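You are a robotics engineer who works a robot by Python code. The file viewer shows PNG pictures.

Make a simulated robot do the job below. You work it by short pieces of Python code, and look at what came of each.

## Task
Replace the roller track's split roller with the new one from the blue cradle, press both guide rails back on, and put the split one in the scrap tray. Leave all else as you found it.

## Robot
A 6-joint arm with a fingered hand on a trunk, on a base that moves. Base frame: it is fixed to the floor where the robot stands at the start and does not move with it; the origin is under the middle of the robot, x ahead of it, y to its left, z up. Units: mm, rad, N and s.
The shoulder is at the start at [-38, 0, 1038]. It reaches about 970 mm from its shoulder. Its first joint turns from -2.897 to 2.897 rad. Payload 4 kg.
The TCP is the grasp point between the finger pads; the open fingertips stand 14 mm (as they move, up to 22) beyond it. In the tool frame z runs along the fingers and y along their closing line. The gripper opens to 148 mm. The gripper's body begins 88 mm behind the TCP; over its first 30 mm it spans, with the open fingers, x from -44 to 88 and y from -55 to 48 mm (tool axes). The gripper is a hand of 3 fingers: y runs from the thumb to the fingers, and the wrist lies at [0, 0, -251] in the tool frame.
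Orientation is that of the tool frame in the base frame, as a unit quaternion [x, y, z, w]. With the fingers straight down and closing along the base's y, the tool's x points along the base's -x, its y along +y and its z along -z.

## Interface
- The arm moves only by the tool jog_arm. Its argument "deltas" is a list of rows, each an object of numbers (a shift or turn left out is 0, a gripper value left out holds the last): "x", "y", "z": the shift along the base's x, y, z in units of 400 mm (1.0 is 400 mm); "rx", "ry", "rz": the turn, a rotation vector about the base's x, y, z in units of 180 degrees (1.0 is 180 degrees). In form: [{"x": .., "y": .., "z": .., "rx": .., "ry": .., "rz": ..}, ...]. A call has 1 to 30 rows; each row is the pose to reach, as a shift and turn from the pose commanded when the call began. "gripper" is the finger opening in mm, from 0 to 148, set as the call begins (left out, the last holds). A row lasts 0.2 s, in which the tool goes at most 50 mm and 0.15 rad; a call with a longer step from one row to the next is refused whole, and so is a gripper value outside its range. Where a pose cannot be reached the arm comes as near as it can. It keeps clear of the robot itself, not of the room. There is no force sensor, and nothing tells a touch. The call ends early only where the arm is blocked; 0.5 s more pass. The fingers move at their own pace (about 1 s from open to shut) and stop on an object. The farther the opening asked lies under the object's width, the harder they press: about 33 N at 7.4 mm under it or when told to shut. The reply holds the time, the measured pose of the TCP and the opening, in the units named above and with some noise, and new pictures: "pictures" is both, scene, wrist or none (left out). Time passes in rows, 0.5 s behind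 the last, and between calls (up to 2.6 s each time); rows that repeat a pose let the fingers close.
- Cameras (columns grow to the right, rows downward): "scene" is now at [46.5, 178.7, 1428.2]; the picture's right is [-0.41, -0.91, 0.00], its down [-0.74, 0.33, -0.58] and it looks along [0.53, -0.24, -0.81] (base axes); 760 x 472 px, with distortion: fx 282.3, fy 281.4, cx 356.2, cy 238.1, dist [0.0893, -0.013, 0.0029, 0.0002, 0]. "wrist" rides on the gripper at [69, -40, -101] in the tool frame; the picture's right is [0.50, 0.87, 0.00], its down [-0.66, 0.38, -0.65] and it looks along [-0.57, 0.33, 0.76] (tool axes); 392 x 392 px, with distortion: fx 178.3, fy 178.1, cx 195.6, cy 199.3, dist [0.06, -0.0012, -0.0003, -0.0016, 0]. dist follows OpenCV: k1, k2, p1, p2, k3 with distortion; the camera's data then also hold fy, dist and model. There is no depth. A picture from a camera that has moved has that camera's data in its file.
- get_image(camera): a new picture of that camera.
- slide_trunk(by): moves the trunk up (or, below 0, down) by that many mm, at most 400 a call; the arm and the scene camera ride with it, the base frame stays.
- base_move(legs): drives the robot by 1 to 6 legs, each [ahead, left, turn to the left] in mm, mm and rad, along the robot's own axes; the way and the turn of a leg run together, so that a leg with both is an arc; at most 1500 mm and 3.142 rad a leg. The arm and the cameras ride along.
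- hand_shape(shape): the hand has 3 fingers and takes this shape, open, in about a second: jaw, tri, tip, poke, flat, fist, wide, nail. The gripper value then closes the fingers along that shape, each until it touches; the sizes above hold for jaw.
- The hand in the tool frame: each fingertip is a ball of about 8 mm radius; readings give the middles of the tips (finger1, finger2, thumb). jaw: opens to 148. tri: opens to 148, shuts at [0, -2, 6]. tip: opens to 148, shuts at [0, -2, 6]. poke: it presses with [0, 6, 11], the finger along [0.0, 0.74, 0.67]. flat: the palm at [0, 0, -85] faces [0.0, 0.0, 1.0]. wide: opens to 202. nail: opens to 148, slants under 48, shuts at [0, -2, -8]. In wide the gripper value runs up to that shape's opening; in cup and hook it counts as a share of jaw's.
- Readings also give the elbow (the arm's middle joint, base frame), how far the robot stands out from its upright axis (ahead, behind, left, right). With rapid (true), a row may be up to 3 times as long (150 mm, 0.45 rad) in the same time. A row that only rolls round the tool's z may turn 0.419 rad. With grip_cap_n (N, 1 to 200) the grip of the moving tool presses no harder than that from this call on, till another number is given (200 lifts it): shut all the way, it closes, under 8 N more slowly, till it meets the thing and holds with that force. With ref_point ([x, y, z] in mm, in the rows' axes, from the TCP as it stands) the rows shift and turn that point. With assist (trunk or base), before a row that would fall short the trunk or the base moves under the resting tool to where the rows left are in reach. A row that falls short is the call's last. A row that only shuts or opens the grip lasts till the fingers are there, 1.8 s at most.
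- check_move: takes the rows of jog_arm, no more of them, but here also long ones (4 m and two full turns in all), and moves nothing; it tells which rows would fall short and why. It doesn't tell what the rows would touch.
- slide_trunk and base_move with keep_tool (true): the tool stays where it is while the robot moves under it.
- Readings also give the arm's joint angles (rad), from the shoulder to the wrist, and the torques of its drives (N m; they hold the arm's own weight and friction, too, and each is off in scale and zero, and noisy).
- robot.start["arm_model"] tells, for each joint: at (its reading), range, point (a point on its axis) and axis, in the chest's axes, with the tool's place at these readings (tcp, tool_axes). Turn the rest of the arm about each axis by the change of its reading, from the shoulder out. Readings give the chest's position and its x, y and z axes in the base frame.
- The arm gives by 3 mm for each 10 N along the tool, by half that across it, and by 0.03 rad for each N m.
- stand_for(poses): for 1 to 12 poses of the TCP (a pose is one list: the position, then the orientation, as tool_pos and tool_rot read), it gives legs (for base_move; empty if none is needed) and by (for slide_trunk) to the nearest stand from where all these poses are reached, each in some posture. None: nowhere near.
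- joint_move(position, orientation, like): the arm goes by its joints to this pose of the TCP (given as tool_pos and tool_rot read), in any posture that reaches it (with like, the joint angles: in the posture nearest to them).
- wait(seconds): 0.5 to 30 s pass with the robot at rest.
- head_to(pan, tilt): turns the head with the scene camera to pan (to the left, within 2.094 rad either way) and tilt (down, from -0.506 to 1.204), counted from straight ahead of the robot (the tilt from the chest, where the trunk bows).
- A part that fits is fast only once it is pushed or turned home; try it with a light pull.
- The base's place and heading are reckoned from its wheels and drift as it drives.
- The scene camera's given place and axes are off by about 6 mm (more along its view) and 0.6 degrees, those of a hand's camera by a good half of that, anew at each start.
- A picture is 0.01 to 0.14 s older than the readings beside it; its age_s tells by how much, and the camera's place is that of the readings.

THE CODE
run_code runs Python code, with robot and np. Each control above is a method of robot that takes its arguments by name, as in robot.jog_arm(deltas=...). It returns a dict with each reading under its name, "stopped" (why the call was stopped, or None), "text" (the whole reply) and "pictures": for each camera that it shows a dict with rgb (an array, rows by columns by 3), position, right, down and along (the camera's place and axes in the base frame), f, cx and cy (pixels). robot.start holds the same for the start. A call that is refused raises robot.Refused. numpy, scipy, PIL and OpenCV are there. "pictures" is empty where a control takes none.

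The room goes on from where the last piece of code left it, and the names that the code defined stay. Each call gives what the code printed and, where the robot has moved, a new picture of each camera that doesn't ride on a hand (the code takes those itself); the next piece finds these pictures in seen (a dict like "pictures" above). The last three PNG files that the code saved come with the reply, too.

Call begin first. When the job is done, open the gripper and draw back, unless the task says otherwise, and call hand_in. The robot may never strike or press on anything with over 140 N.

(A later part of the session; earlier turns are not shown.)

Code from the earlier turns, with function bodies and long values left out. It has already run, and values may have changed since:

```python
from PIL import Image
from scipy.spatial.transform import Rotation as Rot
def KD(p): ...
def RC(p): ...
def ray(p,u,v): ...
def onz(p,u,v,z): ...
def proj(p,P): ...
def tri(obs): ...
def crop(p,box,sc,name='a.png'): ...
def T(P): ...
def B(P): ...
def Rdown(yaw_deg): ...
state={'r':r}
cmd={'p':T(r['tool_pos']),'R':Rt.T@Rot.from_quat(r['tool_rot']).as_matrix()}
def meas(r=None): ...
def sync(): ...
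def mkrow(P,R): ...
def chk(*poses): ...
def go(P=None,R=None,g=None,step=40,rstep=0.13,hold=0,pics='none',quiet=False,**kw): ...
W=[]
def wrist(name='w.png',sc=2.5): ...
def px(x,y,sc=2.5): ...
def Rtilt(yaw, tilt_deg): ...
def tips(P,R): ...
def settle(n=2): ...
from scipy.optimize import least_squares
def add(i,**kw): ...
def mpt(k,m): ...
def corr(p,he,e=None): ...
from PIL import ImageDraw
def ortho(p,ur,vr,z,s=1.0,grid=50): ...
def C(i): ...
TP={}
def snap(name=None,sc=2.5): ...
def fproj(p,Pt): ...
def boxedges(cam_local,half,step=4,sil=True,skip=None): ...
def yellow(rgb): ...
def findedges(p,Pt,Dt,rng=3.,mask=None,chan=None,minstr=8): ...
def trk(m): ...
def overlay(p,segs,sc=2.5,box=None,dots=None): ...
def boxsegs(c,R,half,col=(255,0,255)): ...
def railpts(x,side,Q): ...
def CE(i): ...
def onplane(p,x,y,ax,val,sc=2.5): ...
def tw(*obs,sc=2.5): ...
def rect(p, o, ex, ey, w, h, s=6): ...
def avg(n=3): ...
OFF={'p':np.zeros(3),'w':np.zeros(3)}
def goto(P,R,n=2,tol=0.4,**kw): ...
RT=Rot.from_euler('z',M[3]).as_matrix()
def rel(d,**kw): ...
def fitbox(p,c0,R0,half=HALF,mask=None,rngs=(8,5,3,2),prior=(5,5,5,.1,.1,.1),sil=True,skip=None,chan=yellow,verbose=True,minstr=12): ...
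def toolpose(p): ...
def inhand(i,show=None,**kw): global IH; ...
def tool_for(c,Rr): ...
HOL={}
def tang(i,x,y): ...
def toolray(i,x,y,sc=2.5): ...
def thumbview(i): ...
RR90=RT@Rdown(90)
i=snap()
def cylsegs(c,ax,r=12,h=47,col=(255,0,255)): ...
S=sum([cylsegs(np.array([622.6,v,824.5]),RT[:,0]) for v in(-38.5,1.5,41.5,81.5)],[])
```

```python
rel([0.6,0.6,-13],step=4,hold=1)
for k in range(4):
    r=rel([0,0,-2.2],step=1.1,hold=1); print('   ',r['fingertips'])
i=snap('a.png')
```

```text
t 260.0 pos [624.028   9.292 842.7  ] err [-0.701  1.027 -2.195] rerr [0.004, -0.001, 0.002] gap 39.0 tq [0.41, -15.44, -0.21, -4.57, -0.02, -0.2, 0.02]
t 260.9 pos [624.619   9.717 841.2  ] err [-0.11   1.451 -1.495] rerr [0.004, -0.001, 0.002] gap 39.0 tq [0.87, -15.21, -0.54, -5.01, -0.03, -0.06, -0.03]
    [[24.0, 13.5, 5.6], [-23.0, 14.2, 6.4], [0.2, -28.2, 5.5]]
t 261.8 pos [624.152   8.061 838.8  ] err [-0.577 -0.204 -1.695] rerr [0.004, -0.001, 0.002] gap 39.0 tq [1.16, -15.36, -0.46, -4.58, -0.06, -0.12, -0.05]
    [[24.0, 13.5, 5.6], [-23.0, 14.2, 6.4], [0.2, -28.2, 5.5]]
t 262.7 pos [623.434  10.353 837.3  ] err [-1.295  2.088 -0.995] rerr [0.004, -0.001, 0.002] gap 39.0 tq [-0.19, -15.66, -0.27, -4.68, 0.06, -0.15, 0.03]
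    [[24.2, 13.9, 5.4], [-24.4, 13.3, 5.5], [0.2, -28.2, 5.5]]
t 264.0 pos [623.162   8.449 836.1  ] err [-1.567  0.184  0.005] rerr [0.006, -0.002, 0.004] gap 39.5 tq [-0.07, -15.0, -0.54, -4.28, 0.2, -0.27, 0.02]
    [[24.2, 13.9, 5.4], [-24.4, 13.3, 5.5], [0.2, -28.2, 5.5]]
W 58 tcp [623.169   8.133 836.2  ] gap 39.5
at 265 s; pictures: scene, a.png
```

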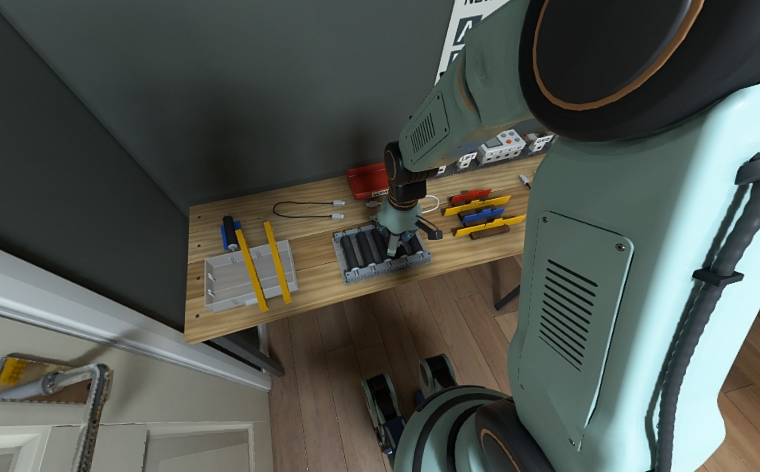

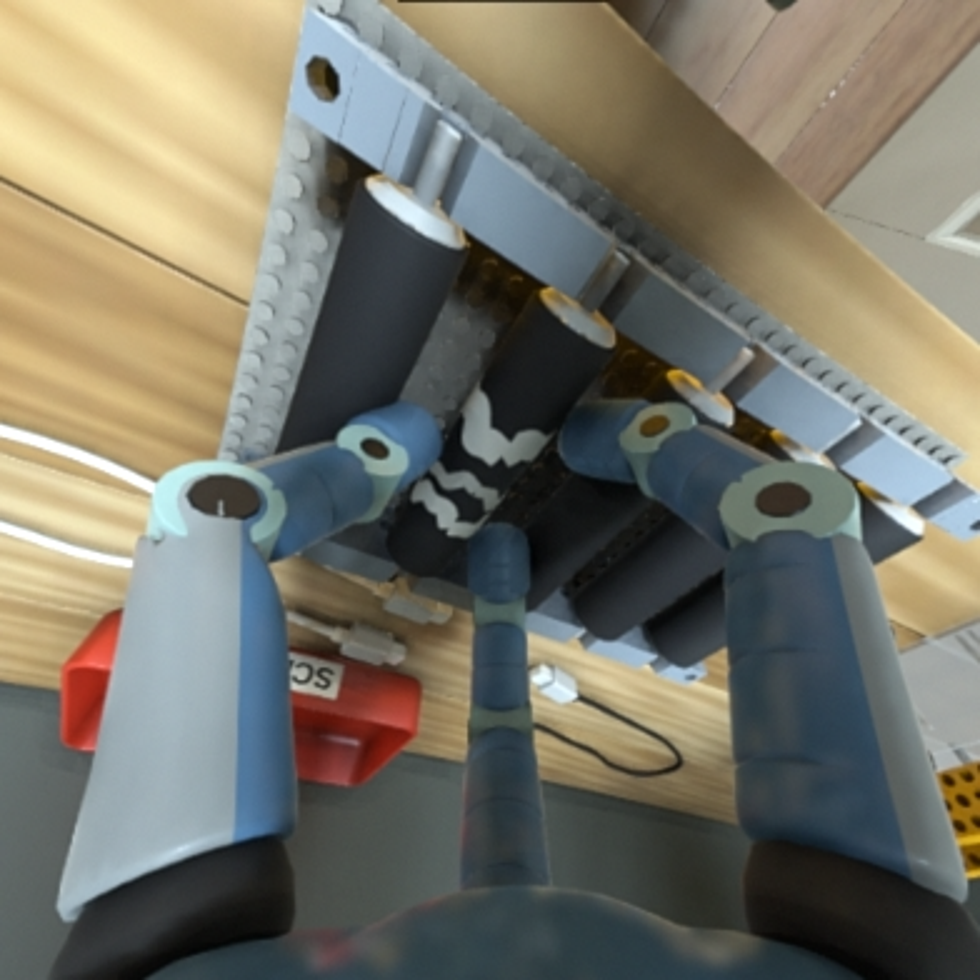

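```python
r=rel([0,0,-1],g=35,hold=3); print('   ',r['fingertips'])
r=go(g=30,hold=4); print('   ',r['fingertips'])
i=snap('a.png')
r=rel([0,0,8],step=2,hold=1); print('   ',r['fingertips'])
i=snap('b.png')
```

```text
t 266.3 pos [624.333   8.445 835.   ] err [-0.397  0.18  -0.095] rerr [0.004, -0.001, 0.002] gap 36.1 tq [-0.51, -14.64, -0.51, -4.13, 0.27, -0.18, 0.0]
    [[19.5, 10.9, 4.0], [-18.0, 11.4, 3.9], [0.5, -26.0, 6.1]]
t 268.0 pos [623.569   9.977 833.7  ] err [-1.16   1.712 -1.395] rerr [0.002, -0.003, 0.002] gap 30.8 tq [-0.58, -14.14, -1.05, -4.06, 0.34, -0.01, 0.05]
    [[14.1, 10.2, 3.1], [-12.8, 10.3, 3.1], [0.7, -24.0, 5.9]]
W 59 tcp [623.809   7.832 834.1  ] gap 29.9
t 270.4 pos [623.475   9.943 844.1  ] err [-1.254  1.678  1.005] rerr [0.004, -0.003, 0.002] gap 28.2 tq [-0.12, -14.72, -0.73, -4.76, 0.1, -0.18, 0.02]
    [[19.0, 10.7, 5.8], [-17.8, 11.3, 6.0], [0.5, -23.2, 6.2]]
W 60 tcp [623.509   9.849 843.8  ] gap 30.5
at 271 s; pictures: scene, a.png, b.png
```

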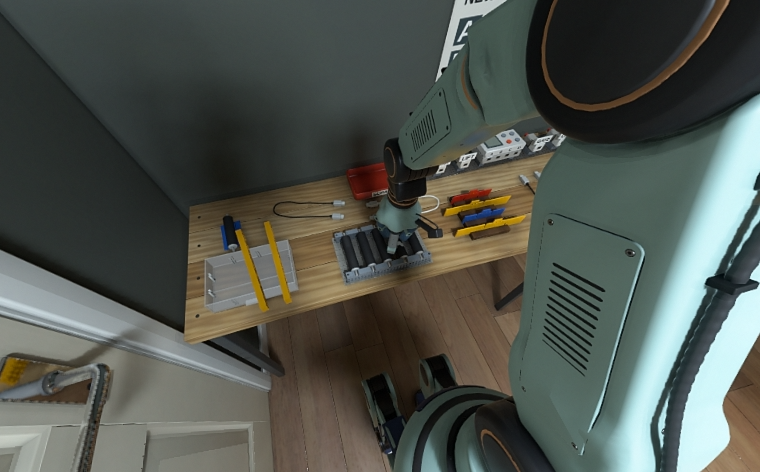

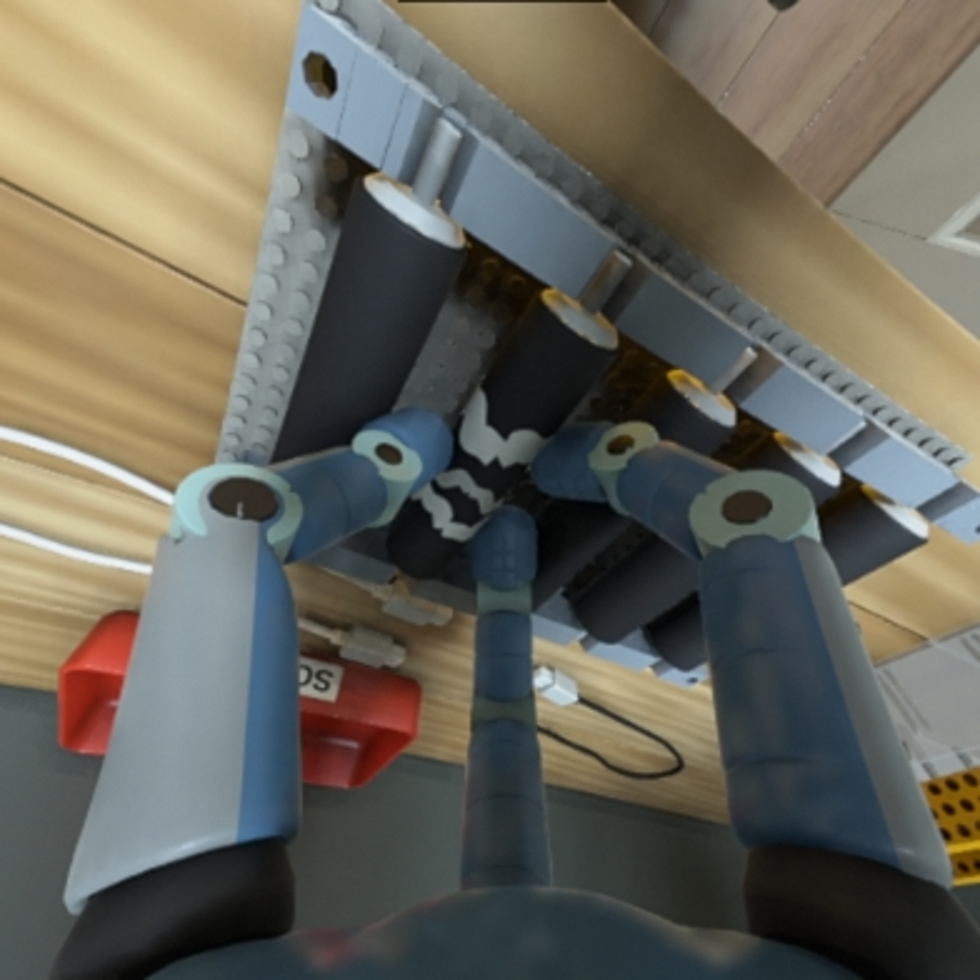

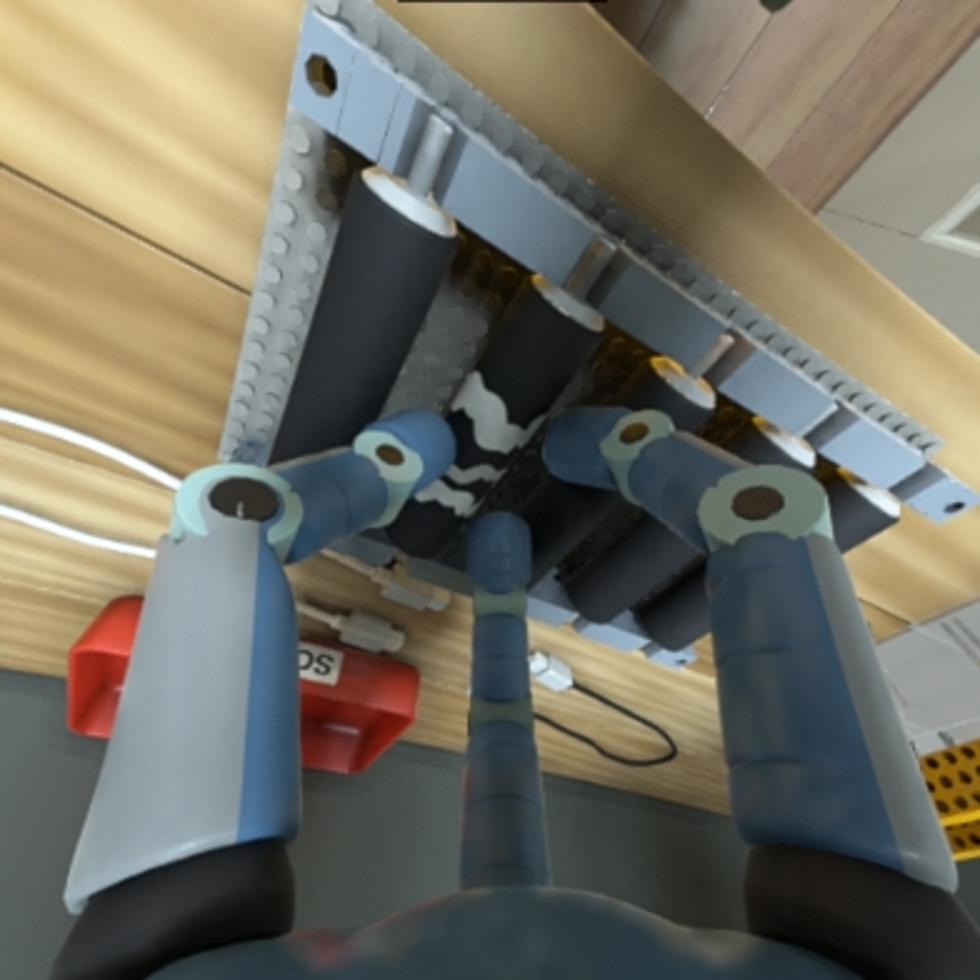

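```python
RG=Rot.from_rotvec(RT[:,0]*np.radians(-6)).as_matrix()@RR90
GC=np.array([0,-6.7,5.5])
rel([0,0,6],g=38,hold=3,quiet=True)
goto(np.array([622.6,1.5,840])-RG@GC,RG,n=1)
def tipsT(r=None):
    r=r or state['r']; a,b=meas(r); return (a+np.array(r['fingertips'])@b.T).round(1).tolist()
rel([0,0,-8],step=2,hold=1); print(tipsT())
for k in range(4):
    r=rel([0,0,-2],step=1,hold=1); print('   ',r['fingertips'],tipsT())
i=snap('a.png')
```

```text
at [623.517   7.461 844.2  ] err [ 0.929 -1.277 -0.57 ] rerr [-0.5 -2.  -0.6] k 1 off [ 1.483 -2.314  1.373] gap 38.3
t 275.6 pos [621.686   6.644 837.6  ] err [-2.385  0.219 -0.542] rerr [0.002, 0.003, 0.003] gap 38.3 tq [0.53, -15.79, -0.47, -4.41, -0.14, -0.1, -0.02]
[[598.9, 18.9, 829.9], [645.2, 19.7, 830.5], [621.7, -20.1, 834.5]]
t 276.3 pos [622.571   8.024 835.6  ] err [-1.5    1.6   -0.542] rerr [0.002, 0.003, 0.003] gap 38.6 tq [0.71, -14.37, -0.74, -4.41, 0.02, -0.2, -0.05]
    [[22.8, 13.0, 6.3], [-22.3, 13.6, 5.5], [0.0, -26.3, 5.9]] [[599.8, 20.3, 827.9], [644.9, 21.0, 828.7], [622.6, -18.7, 832.5]]
t 277.2 pos [623.071   6.929 833.4  ] err [-1.     0.505 -0.742] rerr [0.004, 0.003, 0.005] gap 38.1 tq [-0.11, -14.11, -0.31, -4.26, 0.32, -0.24, 0.03]
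    [[22.6, 12.3, 6.0], [-22.8, 11.8, 5.8], [0.0, -26.3, 5.9]] [[600.4, 18.5, 826.1], [645.8, 18.1, 826.5], [623.2, -19.8, 830.2]]
t 278.3 pos [623.616   6.594 833.1  ] err [-0.454  0.169  0.958] rerr [0.008, 0.002, 0.005] gap 37.6 tq [-1.34, -12.47, -0.43, -4.18, 0.54, -0.55, 0.03]
    [[23.4, 12.5, 5.6], [-23.1, 12.6, 5.6], [0.0, -26.3, 5.9]] [[600.2, 18.4, 826.2], [646.7, 18.6, 826.3], [623.7, -20.2, 829.8]]
t 279.4 pos [623.18   6.33 831.5 ] err [-0.891 -0.094  1.358] rerr [0.01, 0.002, 0.005] gap 38.9 tq [-2.47, -11.62, -0.66, -3.09, 0.7, -0.75, 0.08]
    [[23.4, 12.6, 4.8], [-23.1, 12.6, 5.6], [0.0, -26.3, 5.9]] [[599.8, 18.3, 825.4], [646.3, 18.4, 824.8], [623.3, -20.4, 828.2]]
W 61 tcp [623.025   6.169 831.6  ] gap 35.9
at 280 s; pictures: scene, a.png
```

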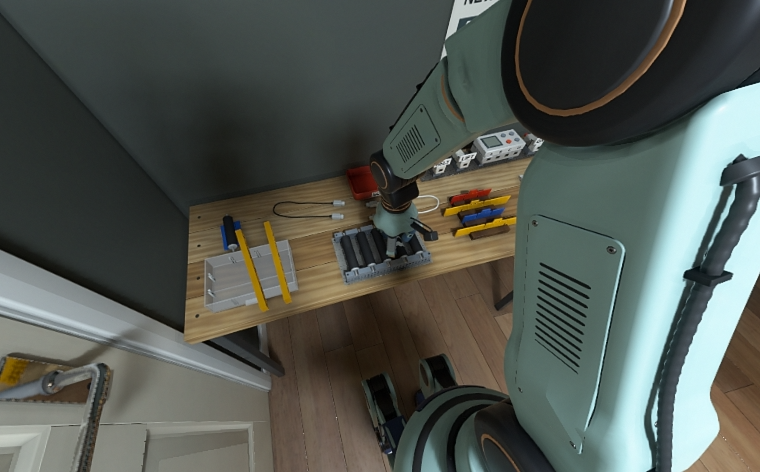

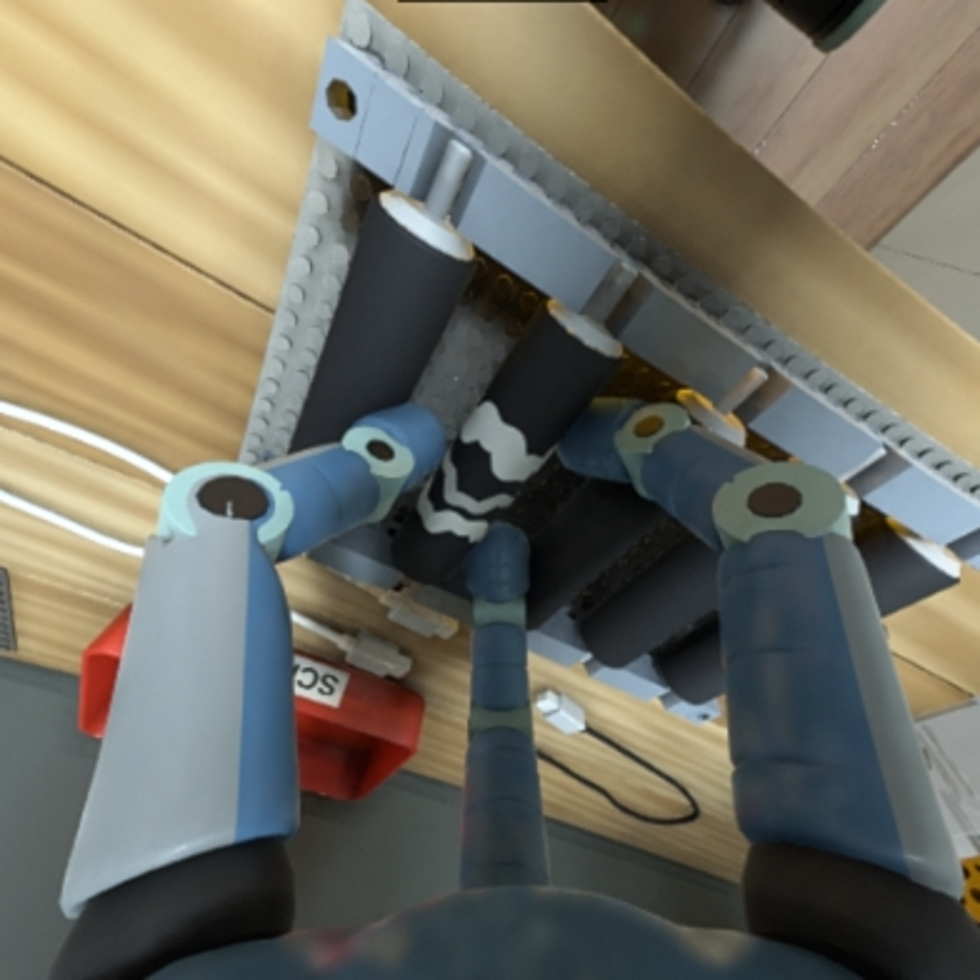

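```python
r=rel([0,0,-1],g=32,hold=3); print('   ',r['fingertips'],tipsT())
r=go(g=24,hold=4); print('   ',r['fingertips'],tipsT())
i=snap('a.png')
r=rel([0,0,12],step=2,hold=1); print('   ',r['fingertips'],tipsT())
i=snap('b.png')
```

```text
t 281.7 pos [622.694   6.793 831.   ] err [-1.376  0.369  1.858] rerr [0.008, -0.0, 0.005] gap 30.6 tq [-0.56, -12.55, -0.36, -3.13, 0.08, -0.2, 0.09]
    [[9.0, 11.2, 2.1], [-8.9, 10.8, 0.9], [0.4, -24.3, 6.2]] [[613.7, 17.7, 827.8], [631.6, 17.5, 829.1], [622.4, -18.0, 827.2]]
t 283.4 pos [622.619   7.298 829.6  ] err [-1.451  0.874  0.458] rerr [0.005, -0.003, 0.005] gap 29.1 tq [-0.39, -12.41, -0.37, -2.95, 0.17, -0.28, 0.03]
    [[4.9, 10.8, 0.3], [-5.2, 11.2, 0.6], [0.3, -21.1, 5.1]] [[617.7, 18.0, 828.2], [627.8, 18.4, 827.9], [622.4, -14.2, 826.7]]
W 62 tcp [622.619   7.298 829.6  ] gap 29.0
t 286.0 pos [622.243   7.163 838.7  ] err [-1.828  0.739 -2.442] rerr [0.002, -0.001, 0.003] gap 27.7 tq [0.38, -14.79, -0.87, -5.01, -0.14, -0.04, 0.04]
    [[6.3, 11.2, 1.1], [-6.3, 11.8, 0.3], [0.3, -21.1, 5.1]] [[615.9, 18.2, 836.4], [628.5, 18.9, 837.2], [622.0, -14.4, 835.8]]
W 63 tcp [622.277   7.068 838.7  ] gap 27.5
at 287 s; pictures: scene, a.png, b.png
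```

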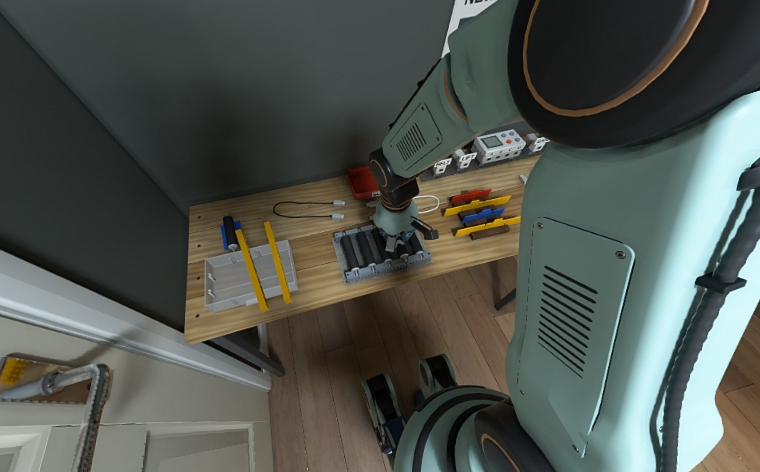

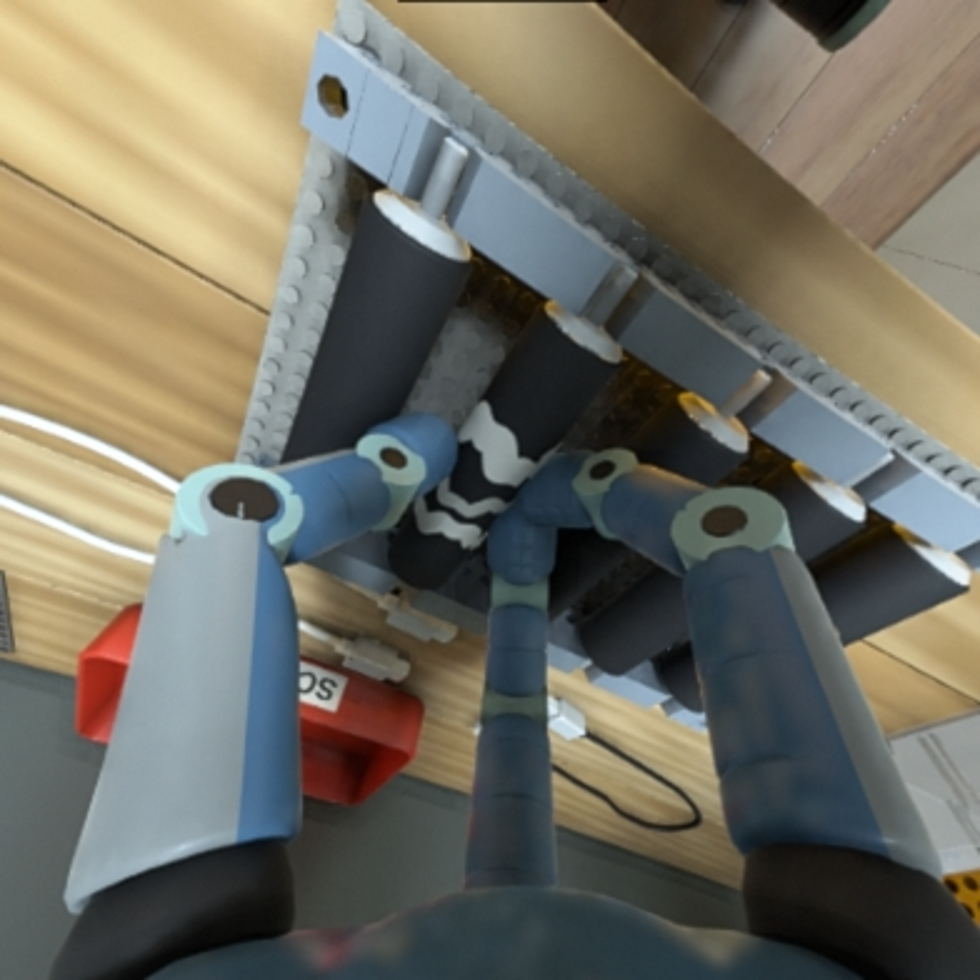

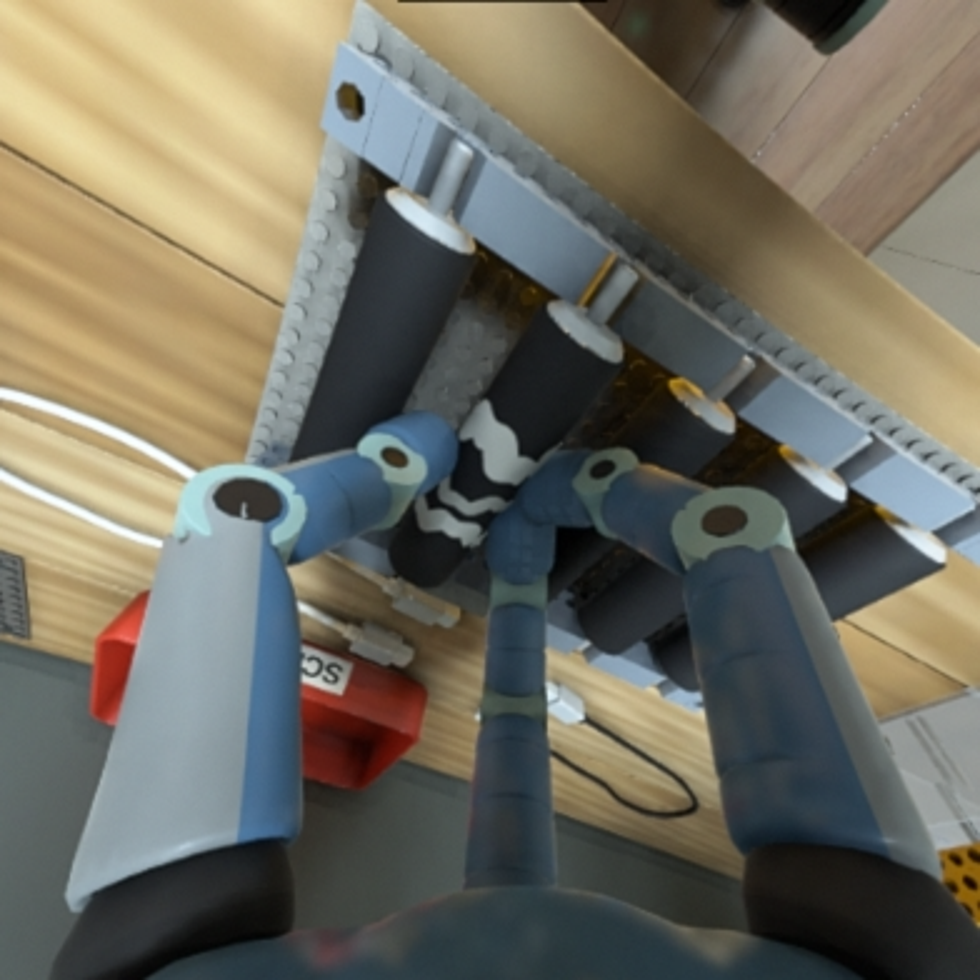

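```python
rel([0,0,20],step=4,quiet=True); r=rel([0,0,20],step=8,hold=1); print(r['fingertips'])
i=snap('a.png')
go([632,205,878],step=20,hold=1); print(state['r']['fingertips'])
i=snap()
tp,tR=toolpose(W[62]); RIH=(tR.T@(np.array([622.6,1.5,824.5])-tp),tR.T@RT[:,0]); print(RIH)
tp,tR=toolpose(W[i]); overlay(C(i),cylsegs(tp+tR@RIH[0],tR@RIH[1])).save('b.png')
```

```text
t 289.1 pos [621.34    7.901 879.9  ] err [-2.731  1.477 -1.242] rerr [0.002, -0.001, 0.005] gap 26.7 tq [0.49, -14.15, -0.75, -5.8, -0.08, 0.01, -0.02]
[[6.5, 9.5, 1.4], [-6.3, 11.8, 0.3], [0.5, -23.1, 5.9]]
W 64 tcp [621.656   7.908 879.6  ] gap 26.7
t 292.2 pos [630.991 206.359 876.3  ] err [-1.009  1.359 -1.7  ] rerr [-0.0, 0.0, 0.003] gap 26.7 tq [0.18, -17.32, -0.65, -5.47, 0.01, -0.03, -0.07]
[[6.5, 9.5, 1.4], [-6.3, 11.8, 0.3], [0.5, -23.1, 5.9]]
W 65 tcp [630.912 205.693 876.   ] gap 26.7
(array([-0.265, -5.599,  5.487]), array([-1.   , -0.   ,  0.004]))
at 293 s; pictures: scene, a.png, b.png
```

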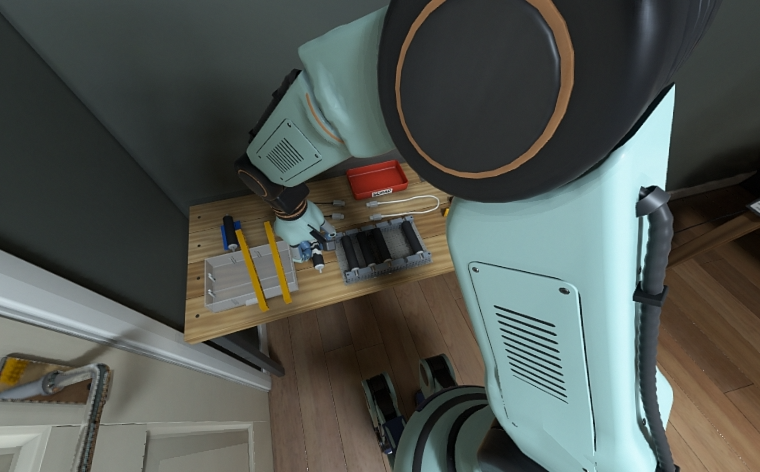

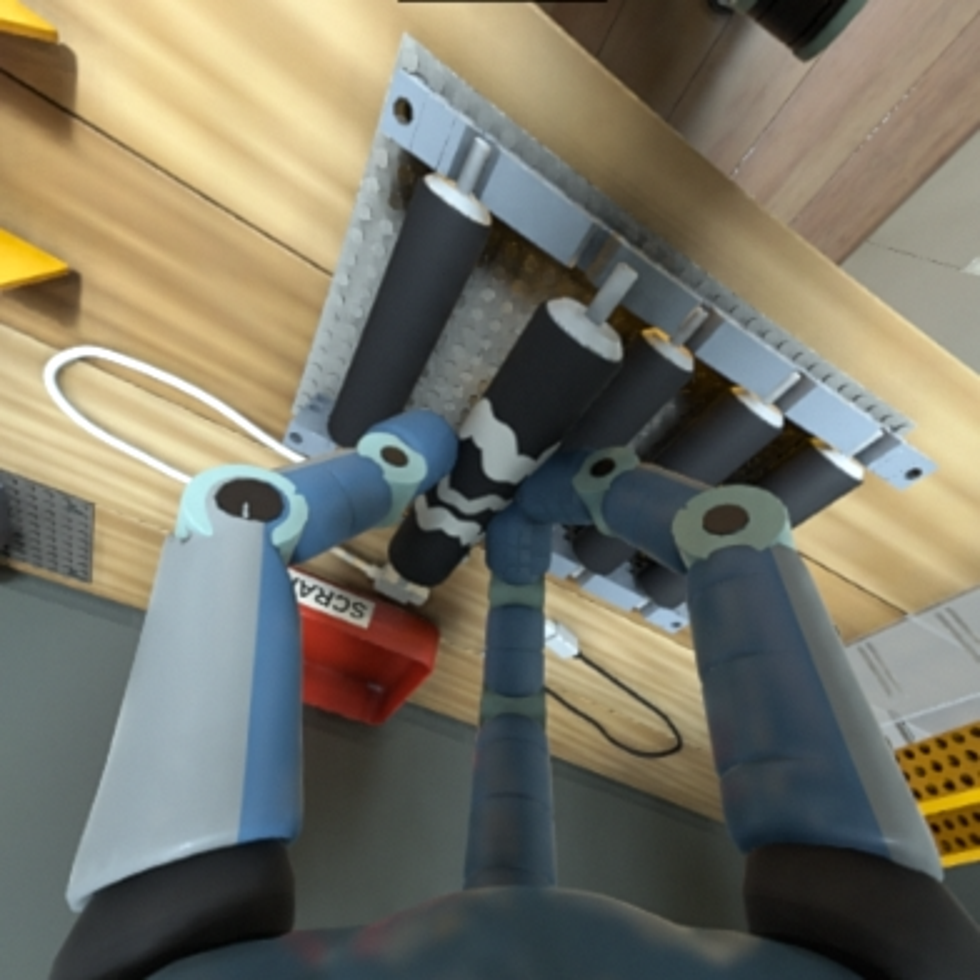

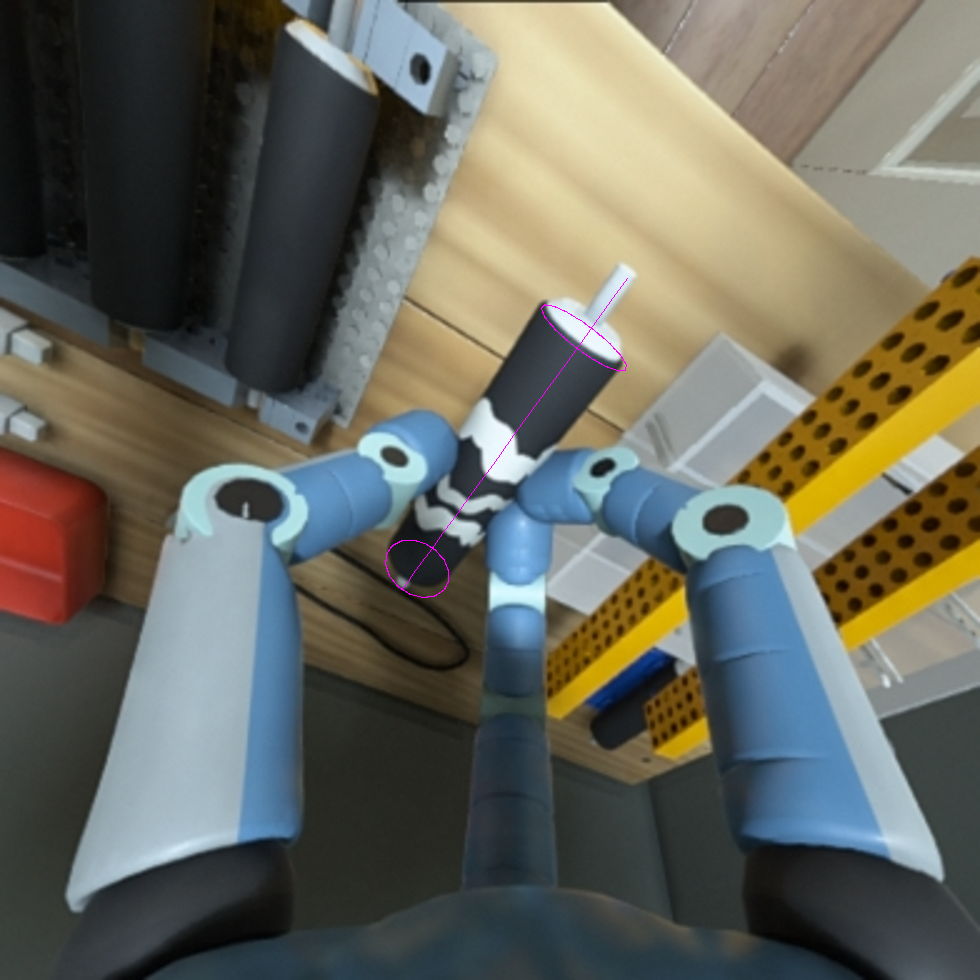

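```python
go([635,203,828],step=8,hold=1)
for k in range(7):
    r=rel([0,0,-1.6],step=1,hold=1)
    if meas()[0][2]-cmd['p'][2]>0.2: break
i=snap('a.png')
```

```text
t 294.9 pos [635.577 203.65  825.7  ] err [ 0.577  0.65  -2.3  ] rerr [0.002, 0.001, 0.003] gap 26.7 tq [-1.55, -18.92, 0.09, -5.45, -0.09, 0.08, 0.04]
t 295.5 pos [635.032 203.985 824.   ] err [ 0.032  0.985 -2.4  ] rerr [0.002, 0.001, 0.003] gap 26.7 tq [-0.07, -17.73, -0.3, -4.82, -0.04, -0.06, -0.02]
t 296.2 pos [633.955 204.024 823.3  ] err [-1.045  1.024 -1.5  ] rerr [0.002, 0.001, 0.003] gap 26.7 tq [-0.76, -18.28, -0.49, -5.09, -0.12, 0.03, -0.05]
t 296.9 pos [634.083 203.963 822.   ] err [-0.917  0.963 -1.2  ] rerr [0.002, 0.001, 0.003] gap 26.7 tq [-0.57, -18.3, -0.85, -4.87, -0.11, 0.0, -0.01]
t 297.6 pos [634.38  203.433 821.1  ] err [-0.62   0.433 -0.5  ] rerr [0.002, 0.001, 0.003] gap 26.7 tq [-0.63, -18.68, -0.34, -5.42, -0.12, 0.01, 0.02]
t 298.3 pos [633.478 204.171 819.   ] err [-1.522  1.171 -1.   ] rerr [0.002, -0.001, 0.003] gap 26.9 tq [-1.29, -16.57, -0.54, -4.02, -0.14, -0.05, 0.02]
t 299.0 pos [634.05  204.057 818.7  ] err [-0.95   1.057  0.3  ] rerr [0.002, -0.001, 0.003] gap 26.9 tq [-1.02, -16.22, -0.59, -3.98, -0.02, -0.09, 0.04]
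W 66 tcp [634.05  204.057 818.6  ] gap 26.9
at 300 s; pictures: scene, a.png
```

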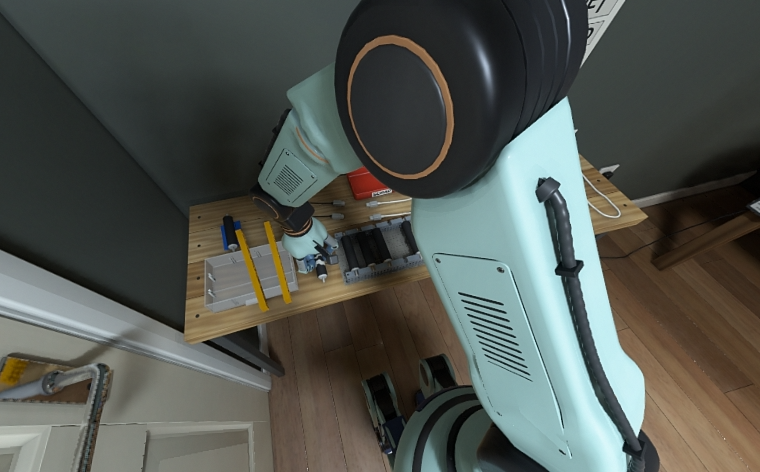

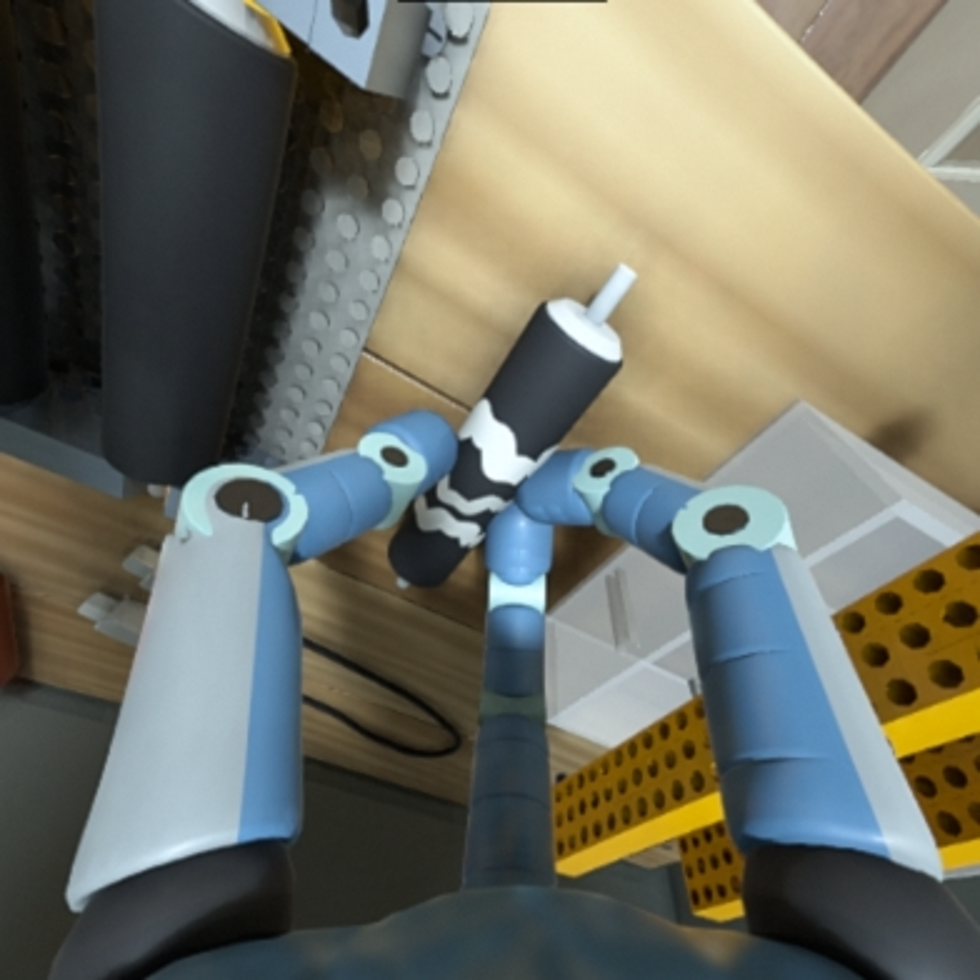

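```python
r=rel([0,0,1.2],g=44,hold=8); print(r['fingertips'])
i=snap('a.png')
r=go(g=52,hold=5)
rel([0,0,50],step=6,hold=3); i=snap('b.png')
```

```text
t 301.6 pos [632.461 204.337 817.3  ] err [-2.539  1.337 -2.3  ] rerr [0.002, 0.001, 0.003] gap 43.4 tq [-0.99, -18.19, -0.45, -5.16, -0.09, 0.0, -0.09]
[[25.7, 14.6, 5.8], [-27.7, 14.7, 6.2], [-0.1, -29.6, 5.6]]
W 67 tcp [632.461 204.337 817.3  ] gap 43.4
t 303.9 pos [632.461 204.337 817.3  ] err [-2.539  1.337 -2.3  ] rerr [0.002, 0.001, 0.003] gap 50.5 tq [-0.78, -17.81, -0.67, -5.22, -0.04, -0.02, 0.02]
t 306.4 pos [633.067 204.129 868.4  ] err [-1.933  1.129 -1.2  ] rerr [0.002, 0.001, 0.003] gap 50.5 tq [-0.82, -16.88, -1.09, -5.77, -0.16, 0.03, 0.0]
W 68 tcp [632.973 204.096 868.3  ] gap 50.5
at 307 s; pictures: scene, a.png, b.png
```

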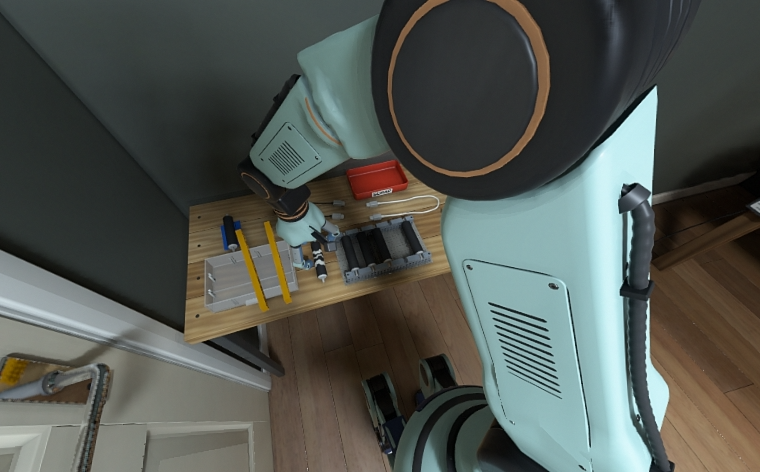

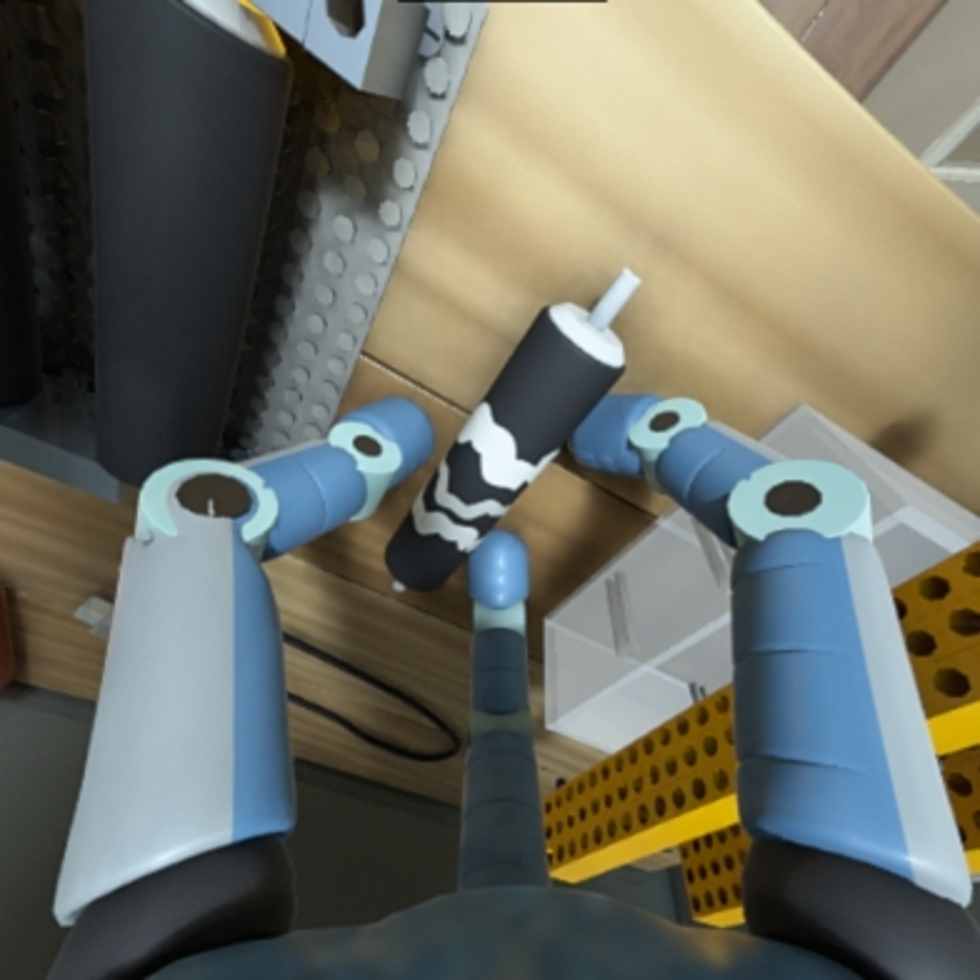

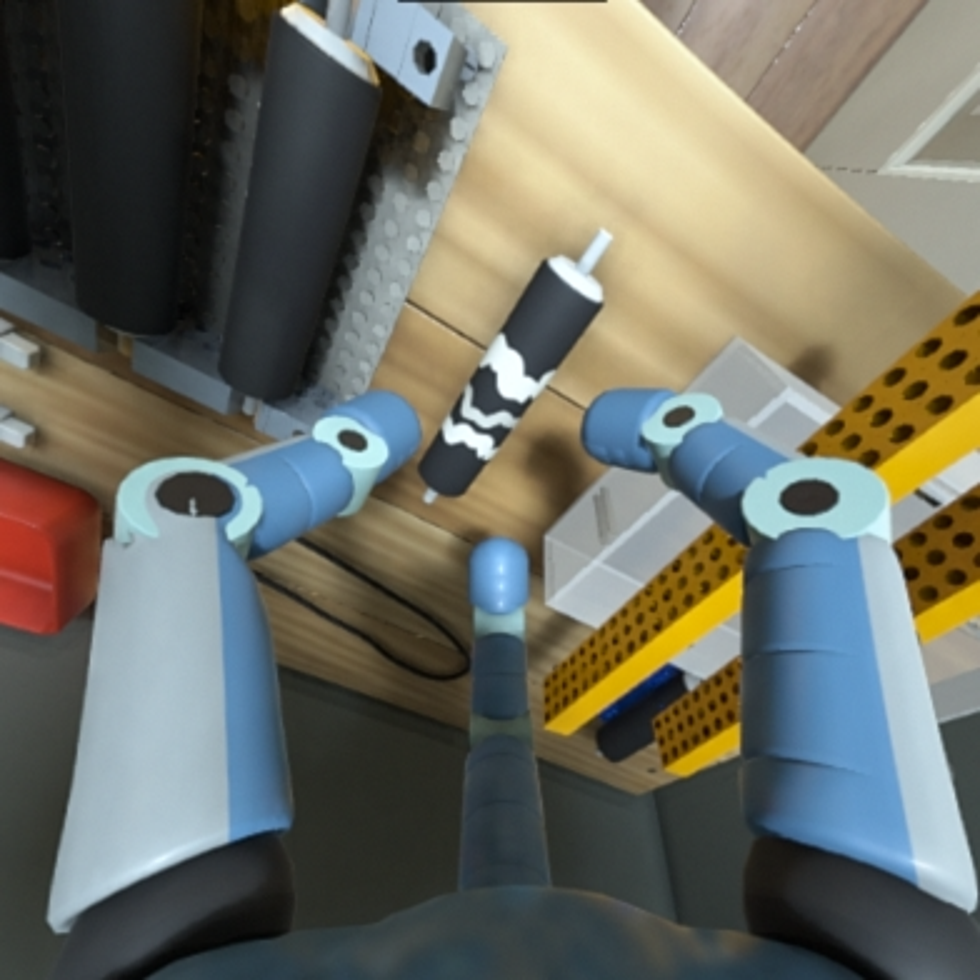

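```python
go([660,230,930],step=20,quiet=True)
cR=np.array([772.8,396.8,816.]); RZ=Rot.from_euler('z',0.083).as_matrix()
RG2=RZ@RT.T@RG
P=cR-RG2@np.array([0,-6.2,5.5]); print(P,chk((P+[0,0,80],RG2),(P,RG2)))
go(P+[0,0,90],RG2,g=50,step=25,quiet=True)
goto(P+[0,0,65],RG2,n=1); i1=snap()
goto(P+[0,0,30],RG2,n=1,step=10); i2=snap()
overlay(C(i1),cylsegs(cR,RZ[:,0],11.5)).save('a.png');overlay(C(i2),cylsegs(cR,RZ[:,0],11.5)).save('b.png')
```

```text
[772.241 403.518 820.822] every row is in reach
fingertips at the last pose, as now bent (base frame): [[838.0, 143.0, 812.0], [895.0, 128.0, 812.0], [853.0, 87.0, 817.0]]
at [771.592 406.343 884.65 ] err [-0.649  2.826 -1.172] rerr [-7.2 -5.5 -2.8] k 1 off [1.542 0.596 0.807] gap 49.1
W 69 tcp [771.656 406.313 884.8  ] gap 49.1
at [772.372 404.764 852.1  ] err [0.131 1.246 1.278] rerr [ 5.6  1.3 -5.1] k 1 off [2.53  0.255 1.502] gap 49.1
W 70 tcp [772.325 404.747 852.1  ] gap 49.1
at 317 s; pictures: scene, a.png, b.png
```

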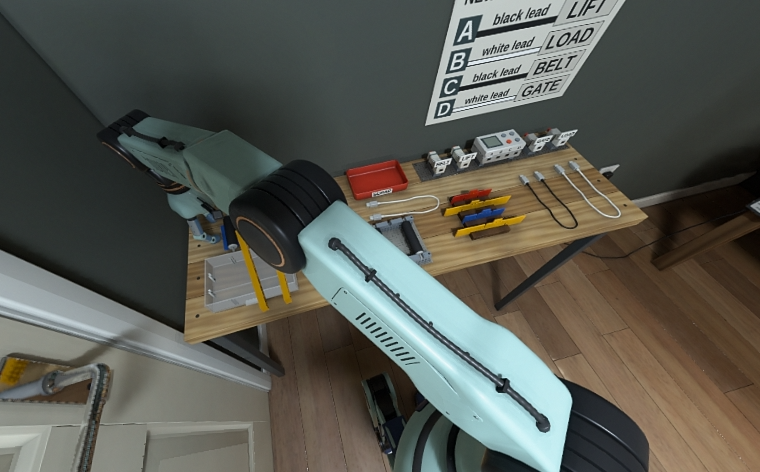

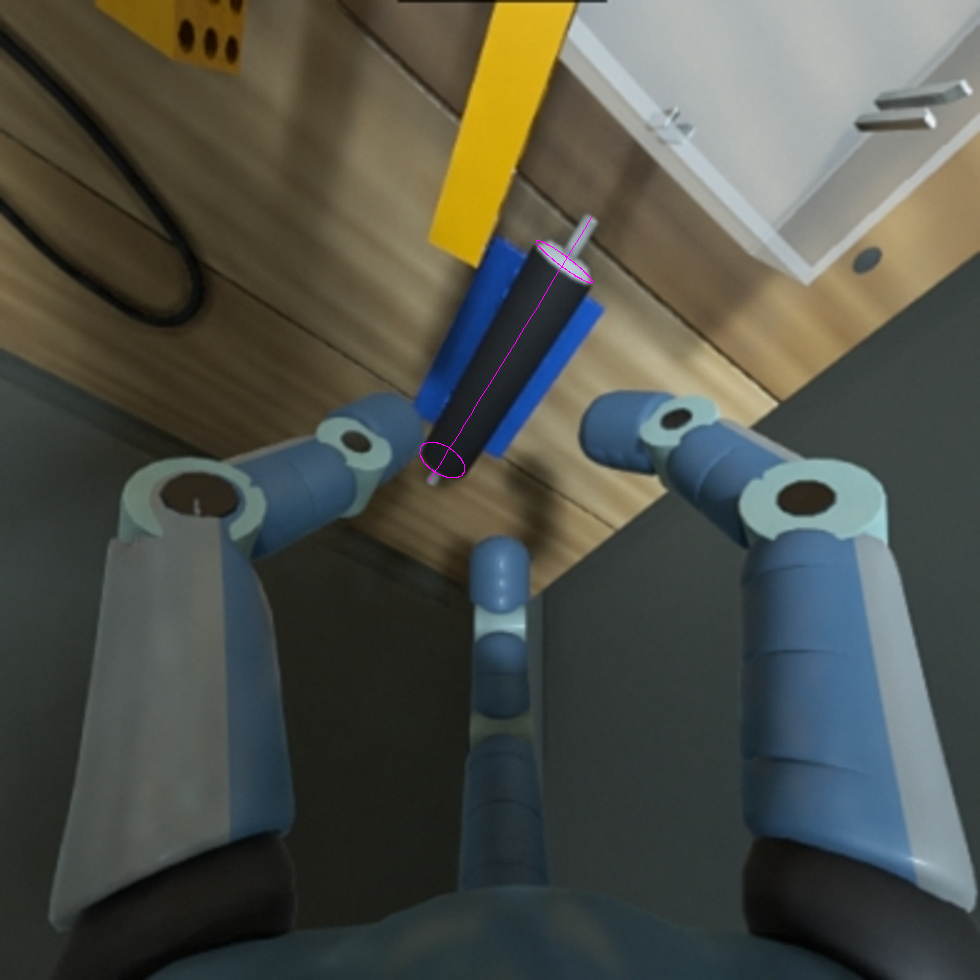

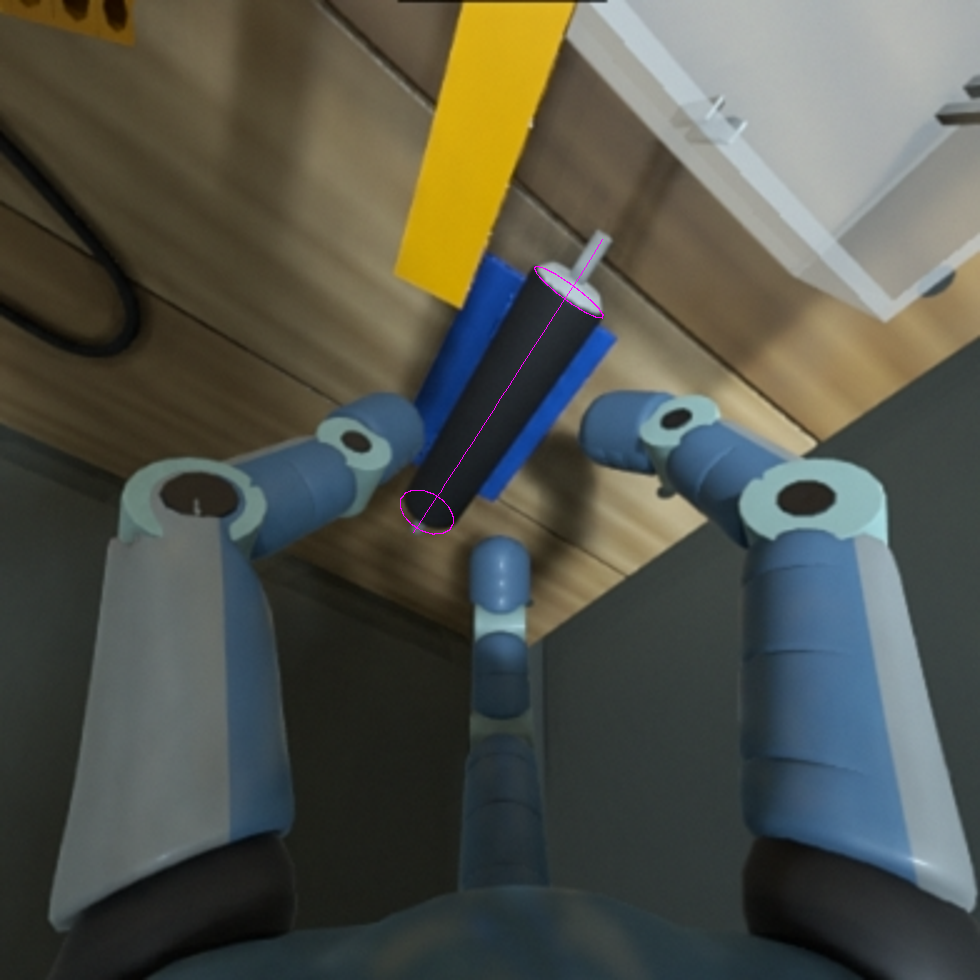

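```python
OFF['w']*=0.5
goto(P+[0,0,8],RG2,n=1,step=5)
goto(P,RG2,n=1,step=2); print(tipsT())
r=go(g=40,hold=3); print('   ',r['fingertips'],tipsT())
r=go(g=32,hold=3); print('   ',r['fingertips'],tipsT())
r=go(g=24,hold=4); print('   ',r['fingertips'],tipsT())
iG=snap('a.png')
r=rel([0,0,14],step=2,hold=1); print('   ',r['fingertips'],tipsT())
i=snap('b.png')
```

```text
at [770.461 403.28  829.65 ] err [-1.78  -0.237  0.828] rerr [-3.2  4.   4.6] k 1 off [ 0.114 -1.789  2.242] gap 49.1
at [771.684 402.392 821.8  ] err [-0.558 -1.126  0.978] rerr [-3.2  4.   4.6] k 1 off [ 0.591 -2.171  1.766] gap 49.1
[[742.6, 416.5, 813.7], [798.6, 421.7, 813.5], [775.0, 368.9, 819.2]]
t 325.5 pos [771.623 402.264 822.2  ] err [-1.209  0.917 -0.388] rerr [-0.001, 0.009, 0.007] gap 36.1 tq [-2.12, -25.24, -0.83, -6.64, -0.15, -0.19, 0.01]
    [[19.4, 11.7, 3.7], [-18.7, 11.9, 5.0], [-0.5, -25.9, 5.7]] [[751.3, 411.8, 817.3], [789.2, 415.1, 815.9], [774.4, 376.0, 819.3]]
t 327.0 pos [772.316 402.406 823.1  ] err [-0.517  1.059  0.512] rerr [-0.001, 0.009, 0.007] gap 31.9 tq [-2.06, -24.62, -0.52, -6.5, -0.19, 0.1, 0.03]
    [[13.4, 10.6, 3.4], [-13.4, 10.9, 3.0], [0.5, -25.1, 6.0]] [[758.1, 411.4, 818.6], [784.7, 414.1, 818.9], [774.0, 376.9, 819.8]]
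t 328.7 pos [771.206 402.539 820.8  ] err [-1.627  1.191 -1.788] rerr [-0.001, 0.009, 0.007] gap 28.5 tq [-2.32, -26.65, -0.68, -6.94, -0.11, 0.06, 0.04]
    [[4.9, 10.9, -0.5], [-5.7, 10.7, 1.3], [0.8, -22.1, 4.9]] [[765.4, 413.0, 820.1], [776.0, 413.5, 818.3], [772.4, 380.1, 818.3]]
W 71 tcp [771.206 402.539 821.1  ] gap 27.9
t 331.6 pos [771.059 402.061 835.9  ] err [-1.774  0.714 -0.688] rerr [-0.001, 0.009, 0.007] gap 27.5 tq [-1.75, -26.03, -0.76, -7.44, -0.15, 0.06, -0.03]
    [[5.6, 10.6, 0.9], [-5.7, 10.7, 1.3], [0.3, -22.6, 5.7]] [[764.6, 412.0, 833.9], [775.8, 413.0, 833.4], [772.8, 379.0, 832.7]]
W 72 tcp [771.093 401.967 835.8  ] gap 27.5
at 332 s; pictures: scene, a.png, b.png
```

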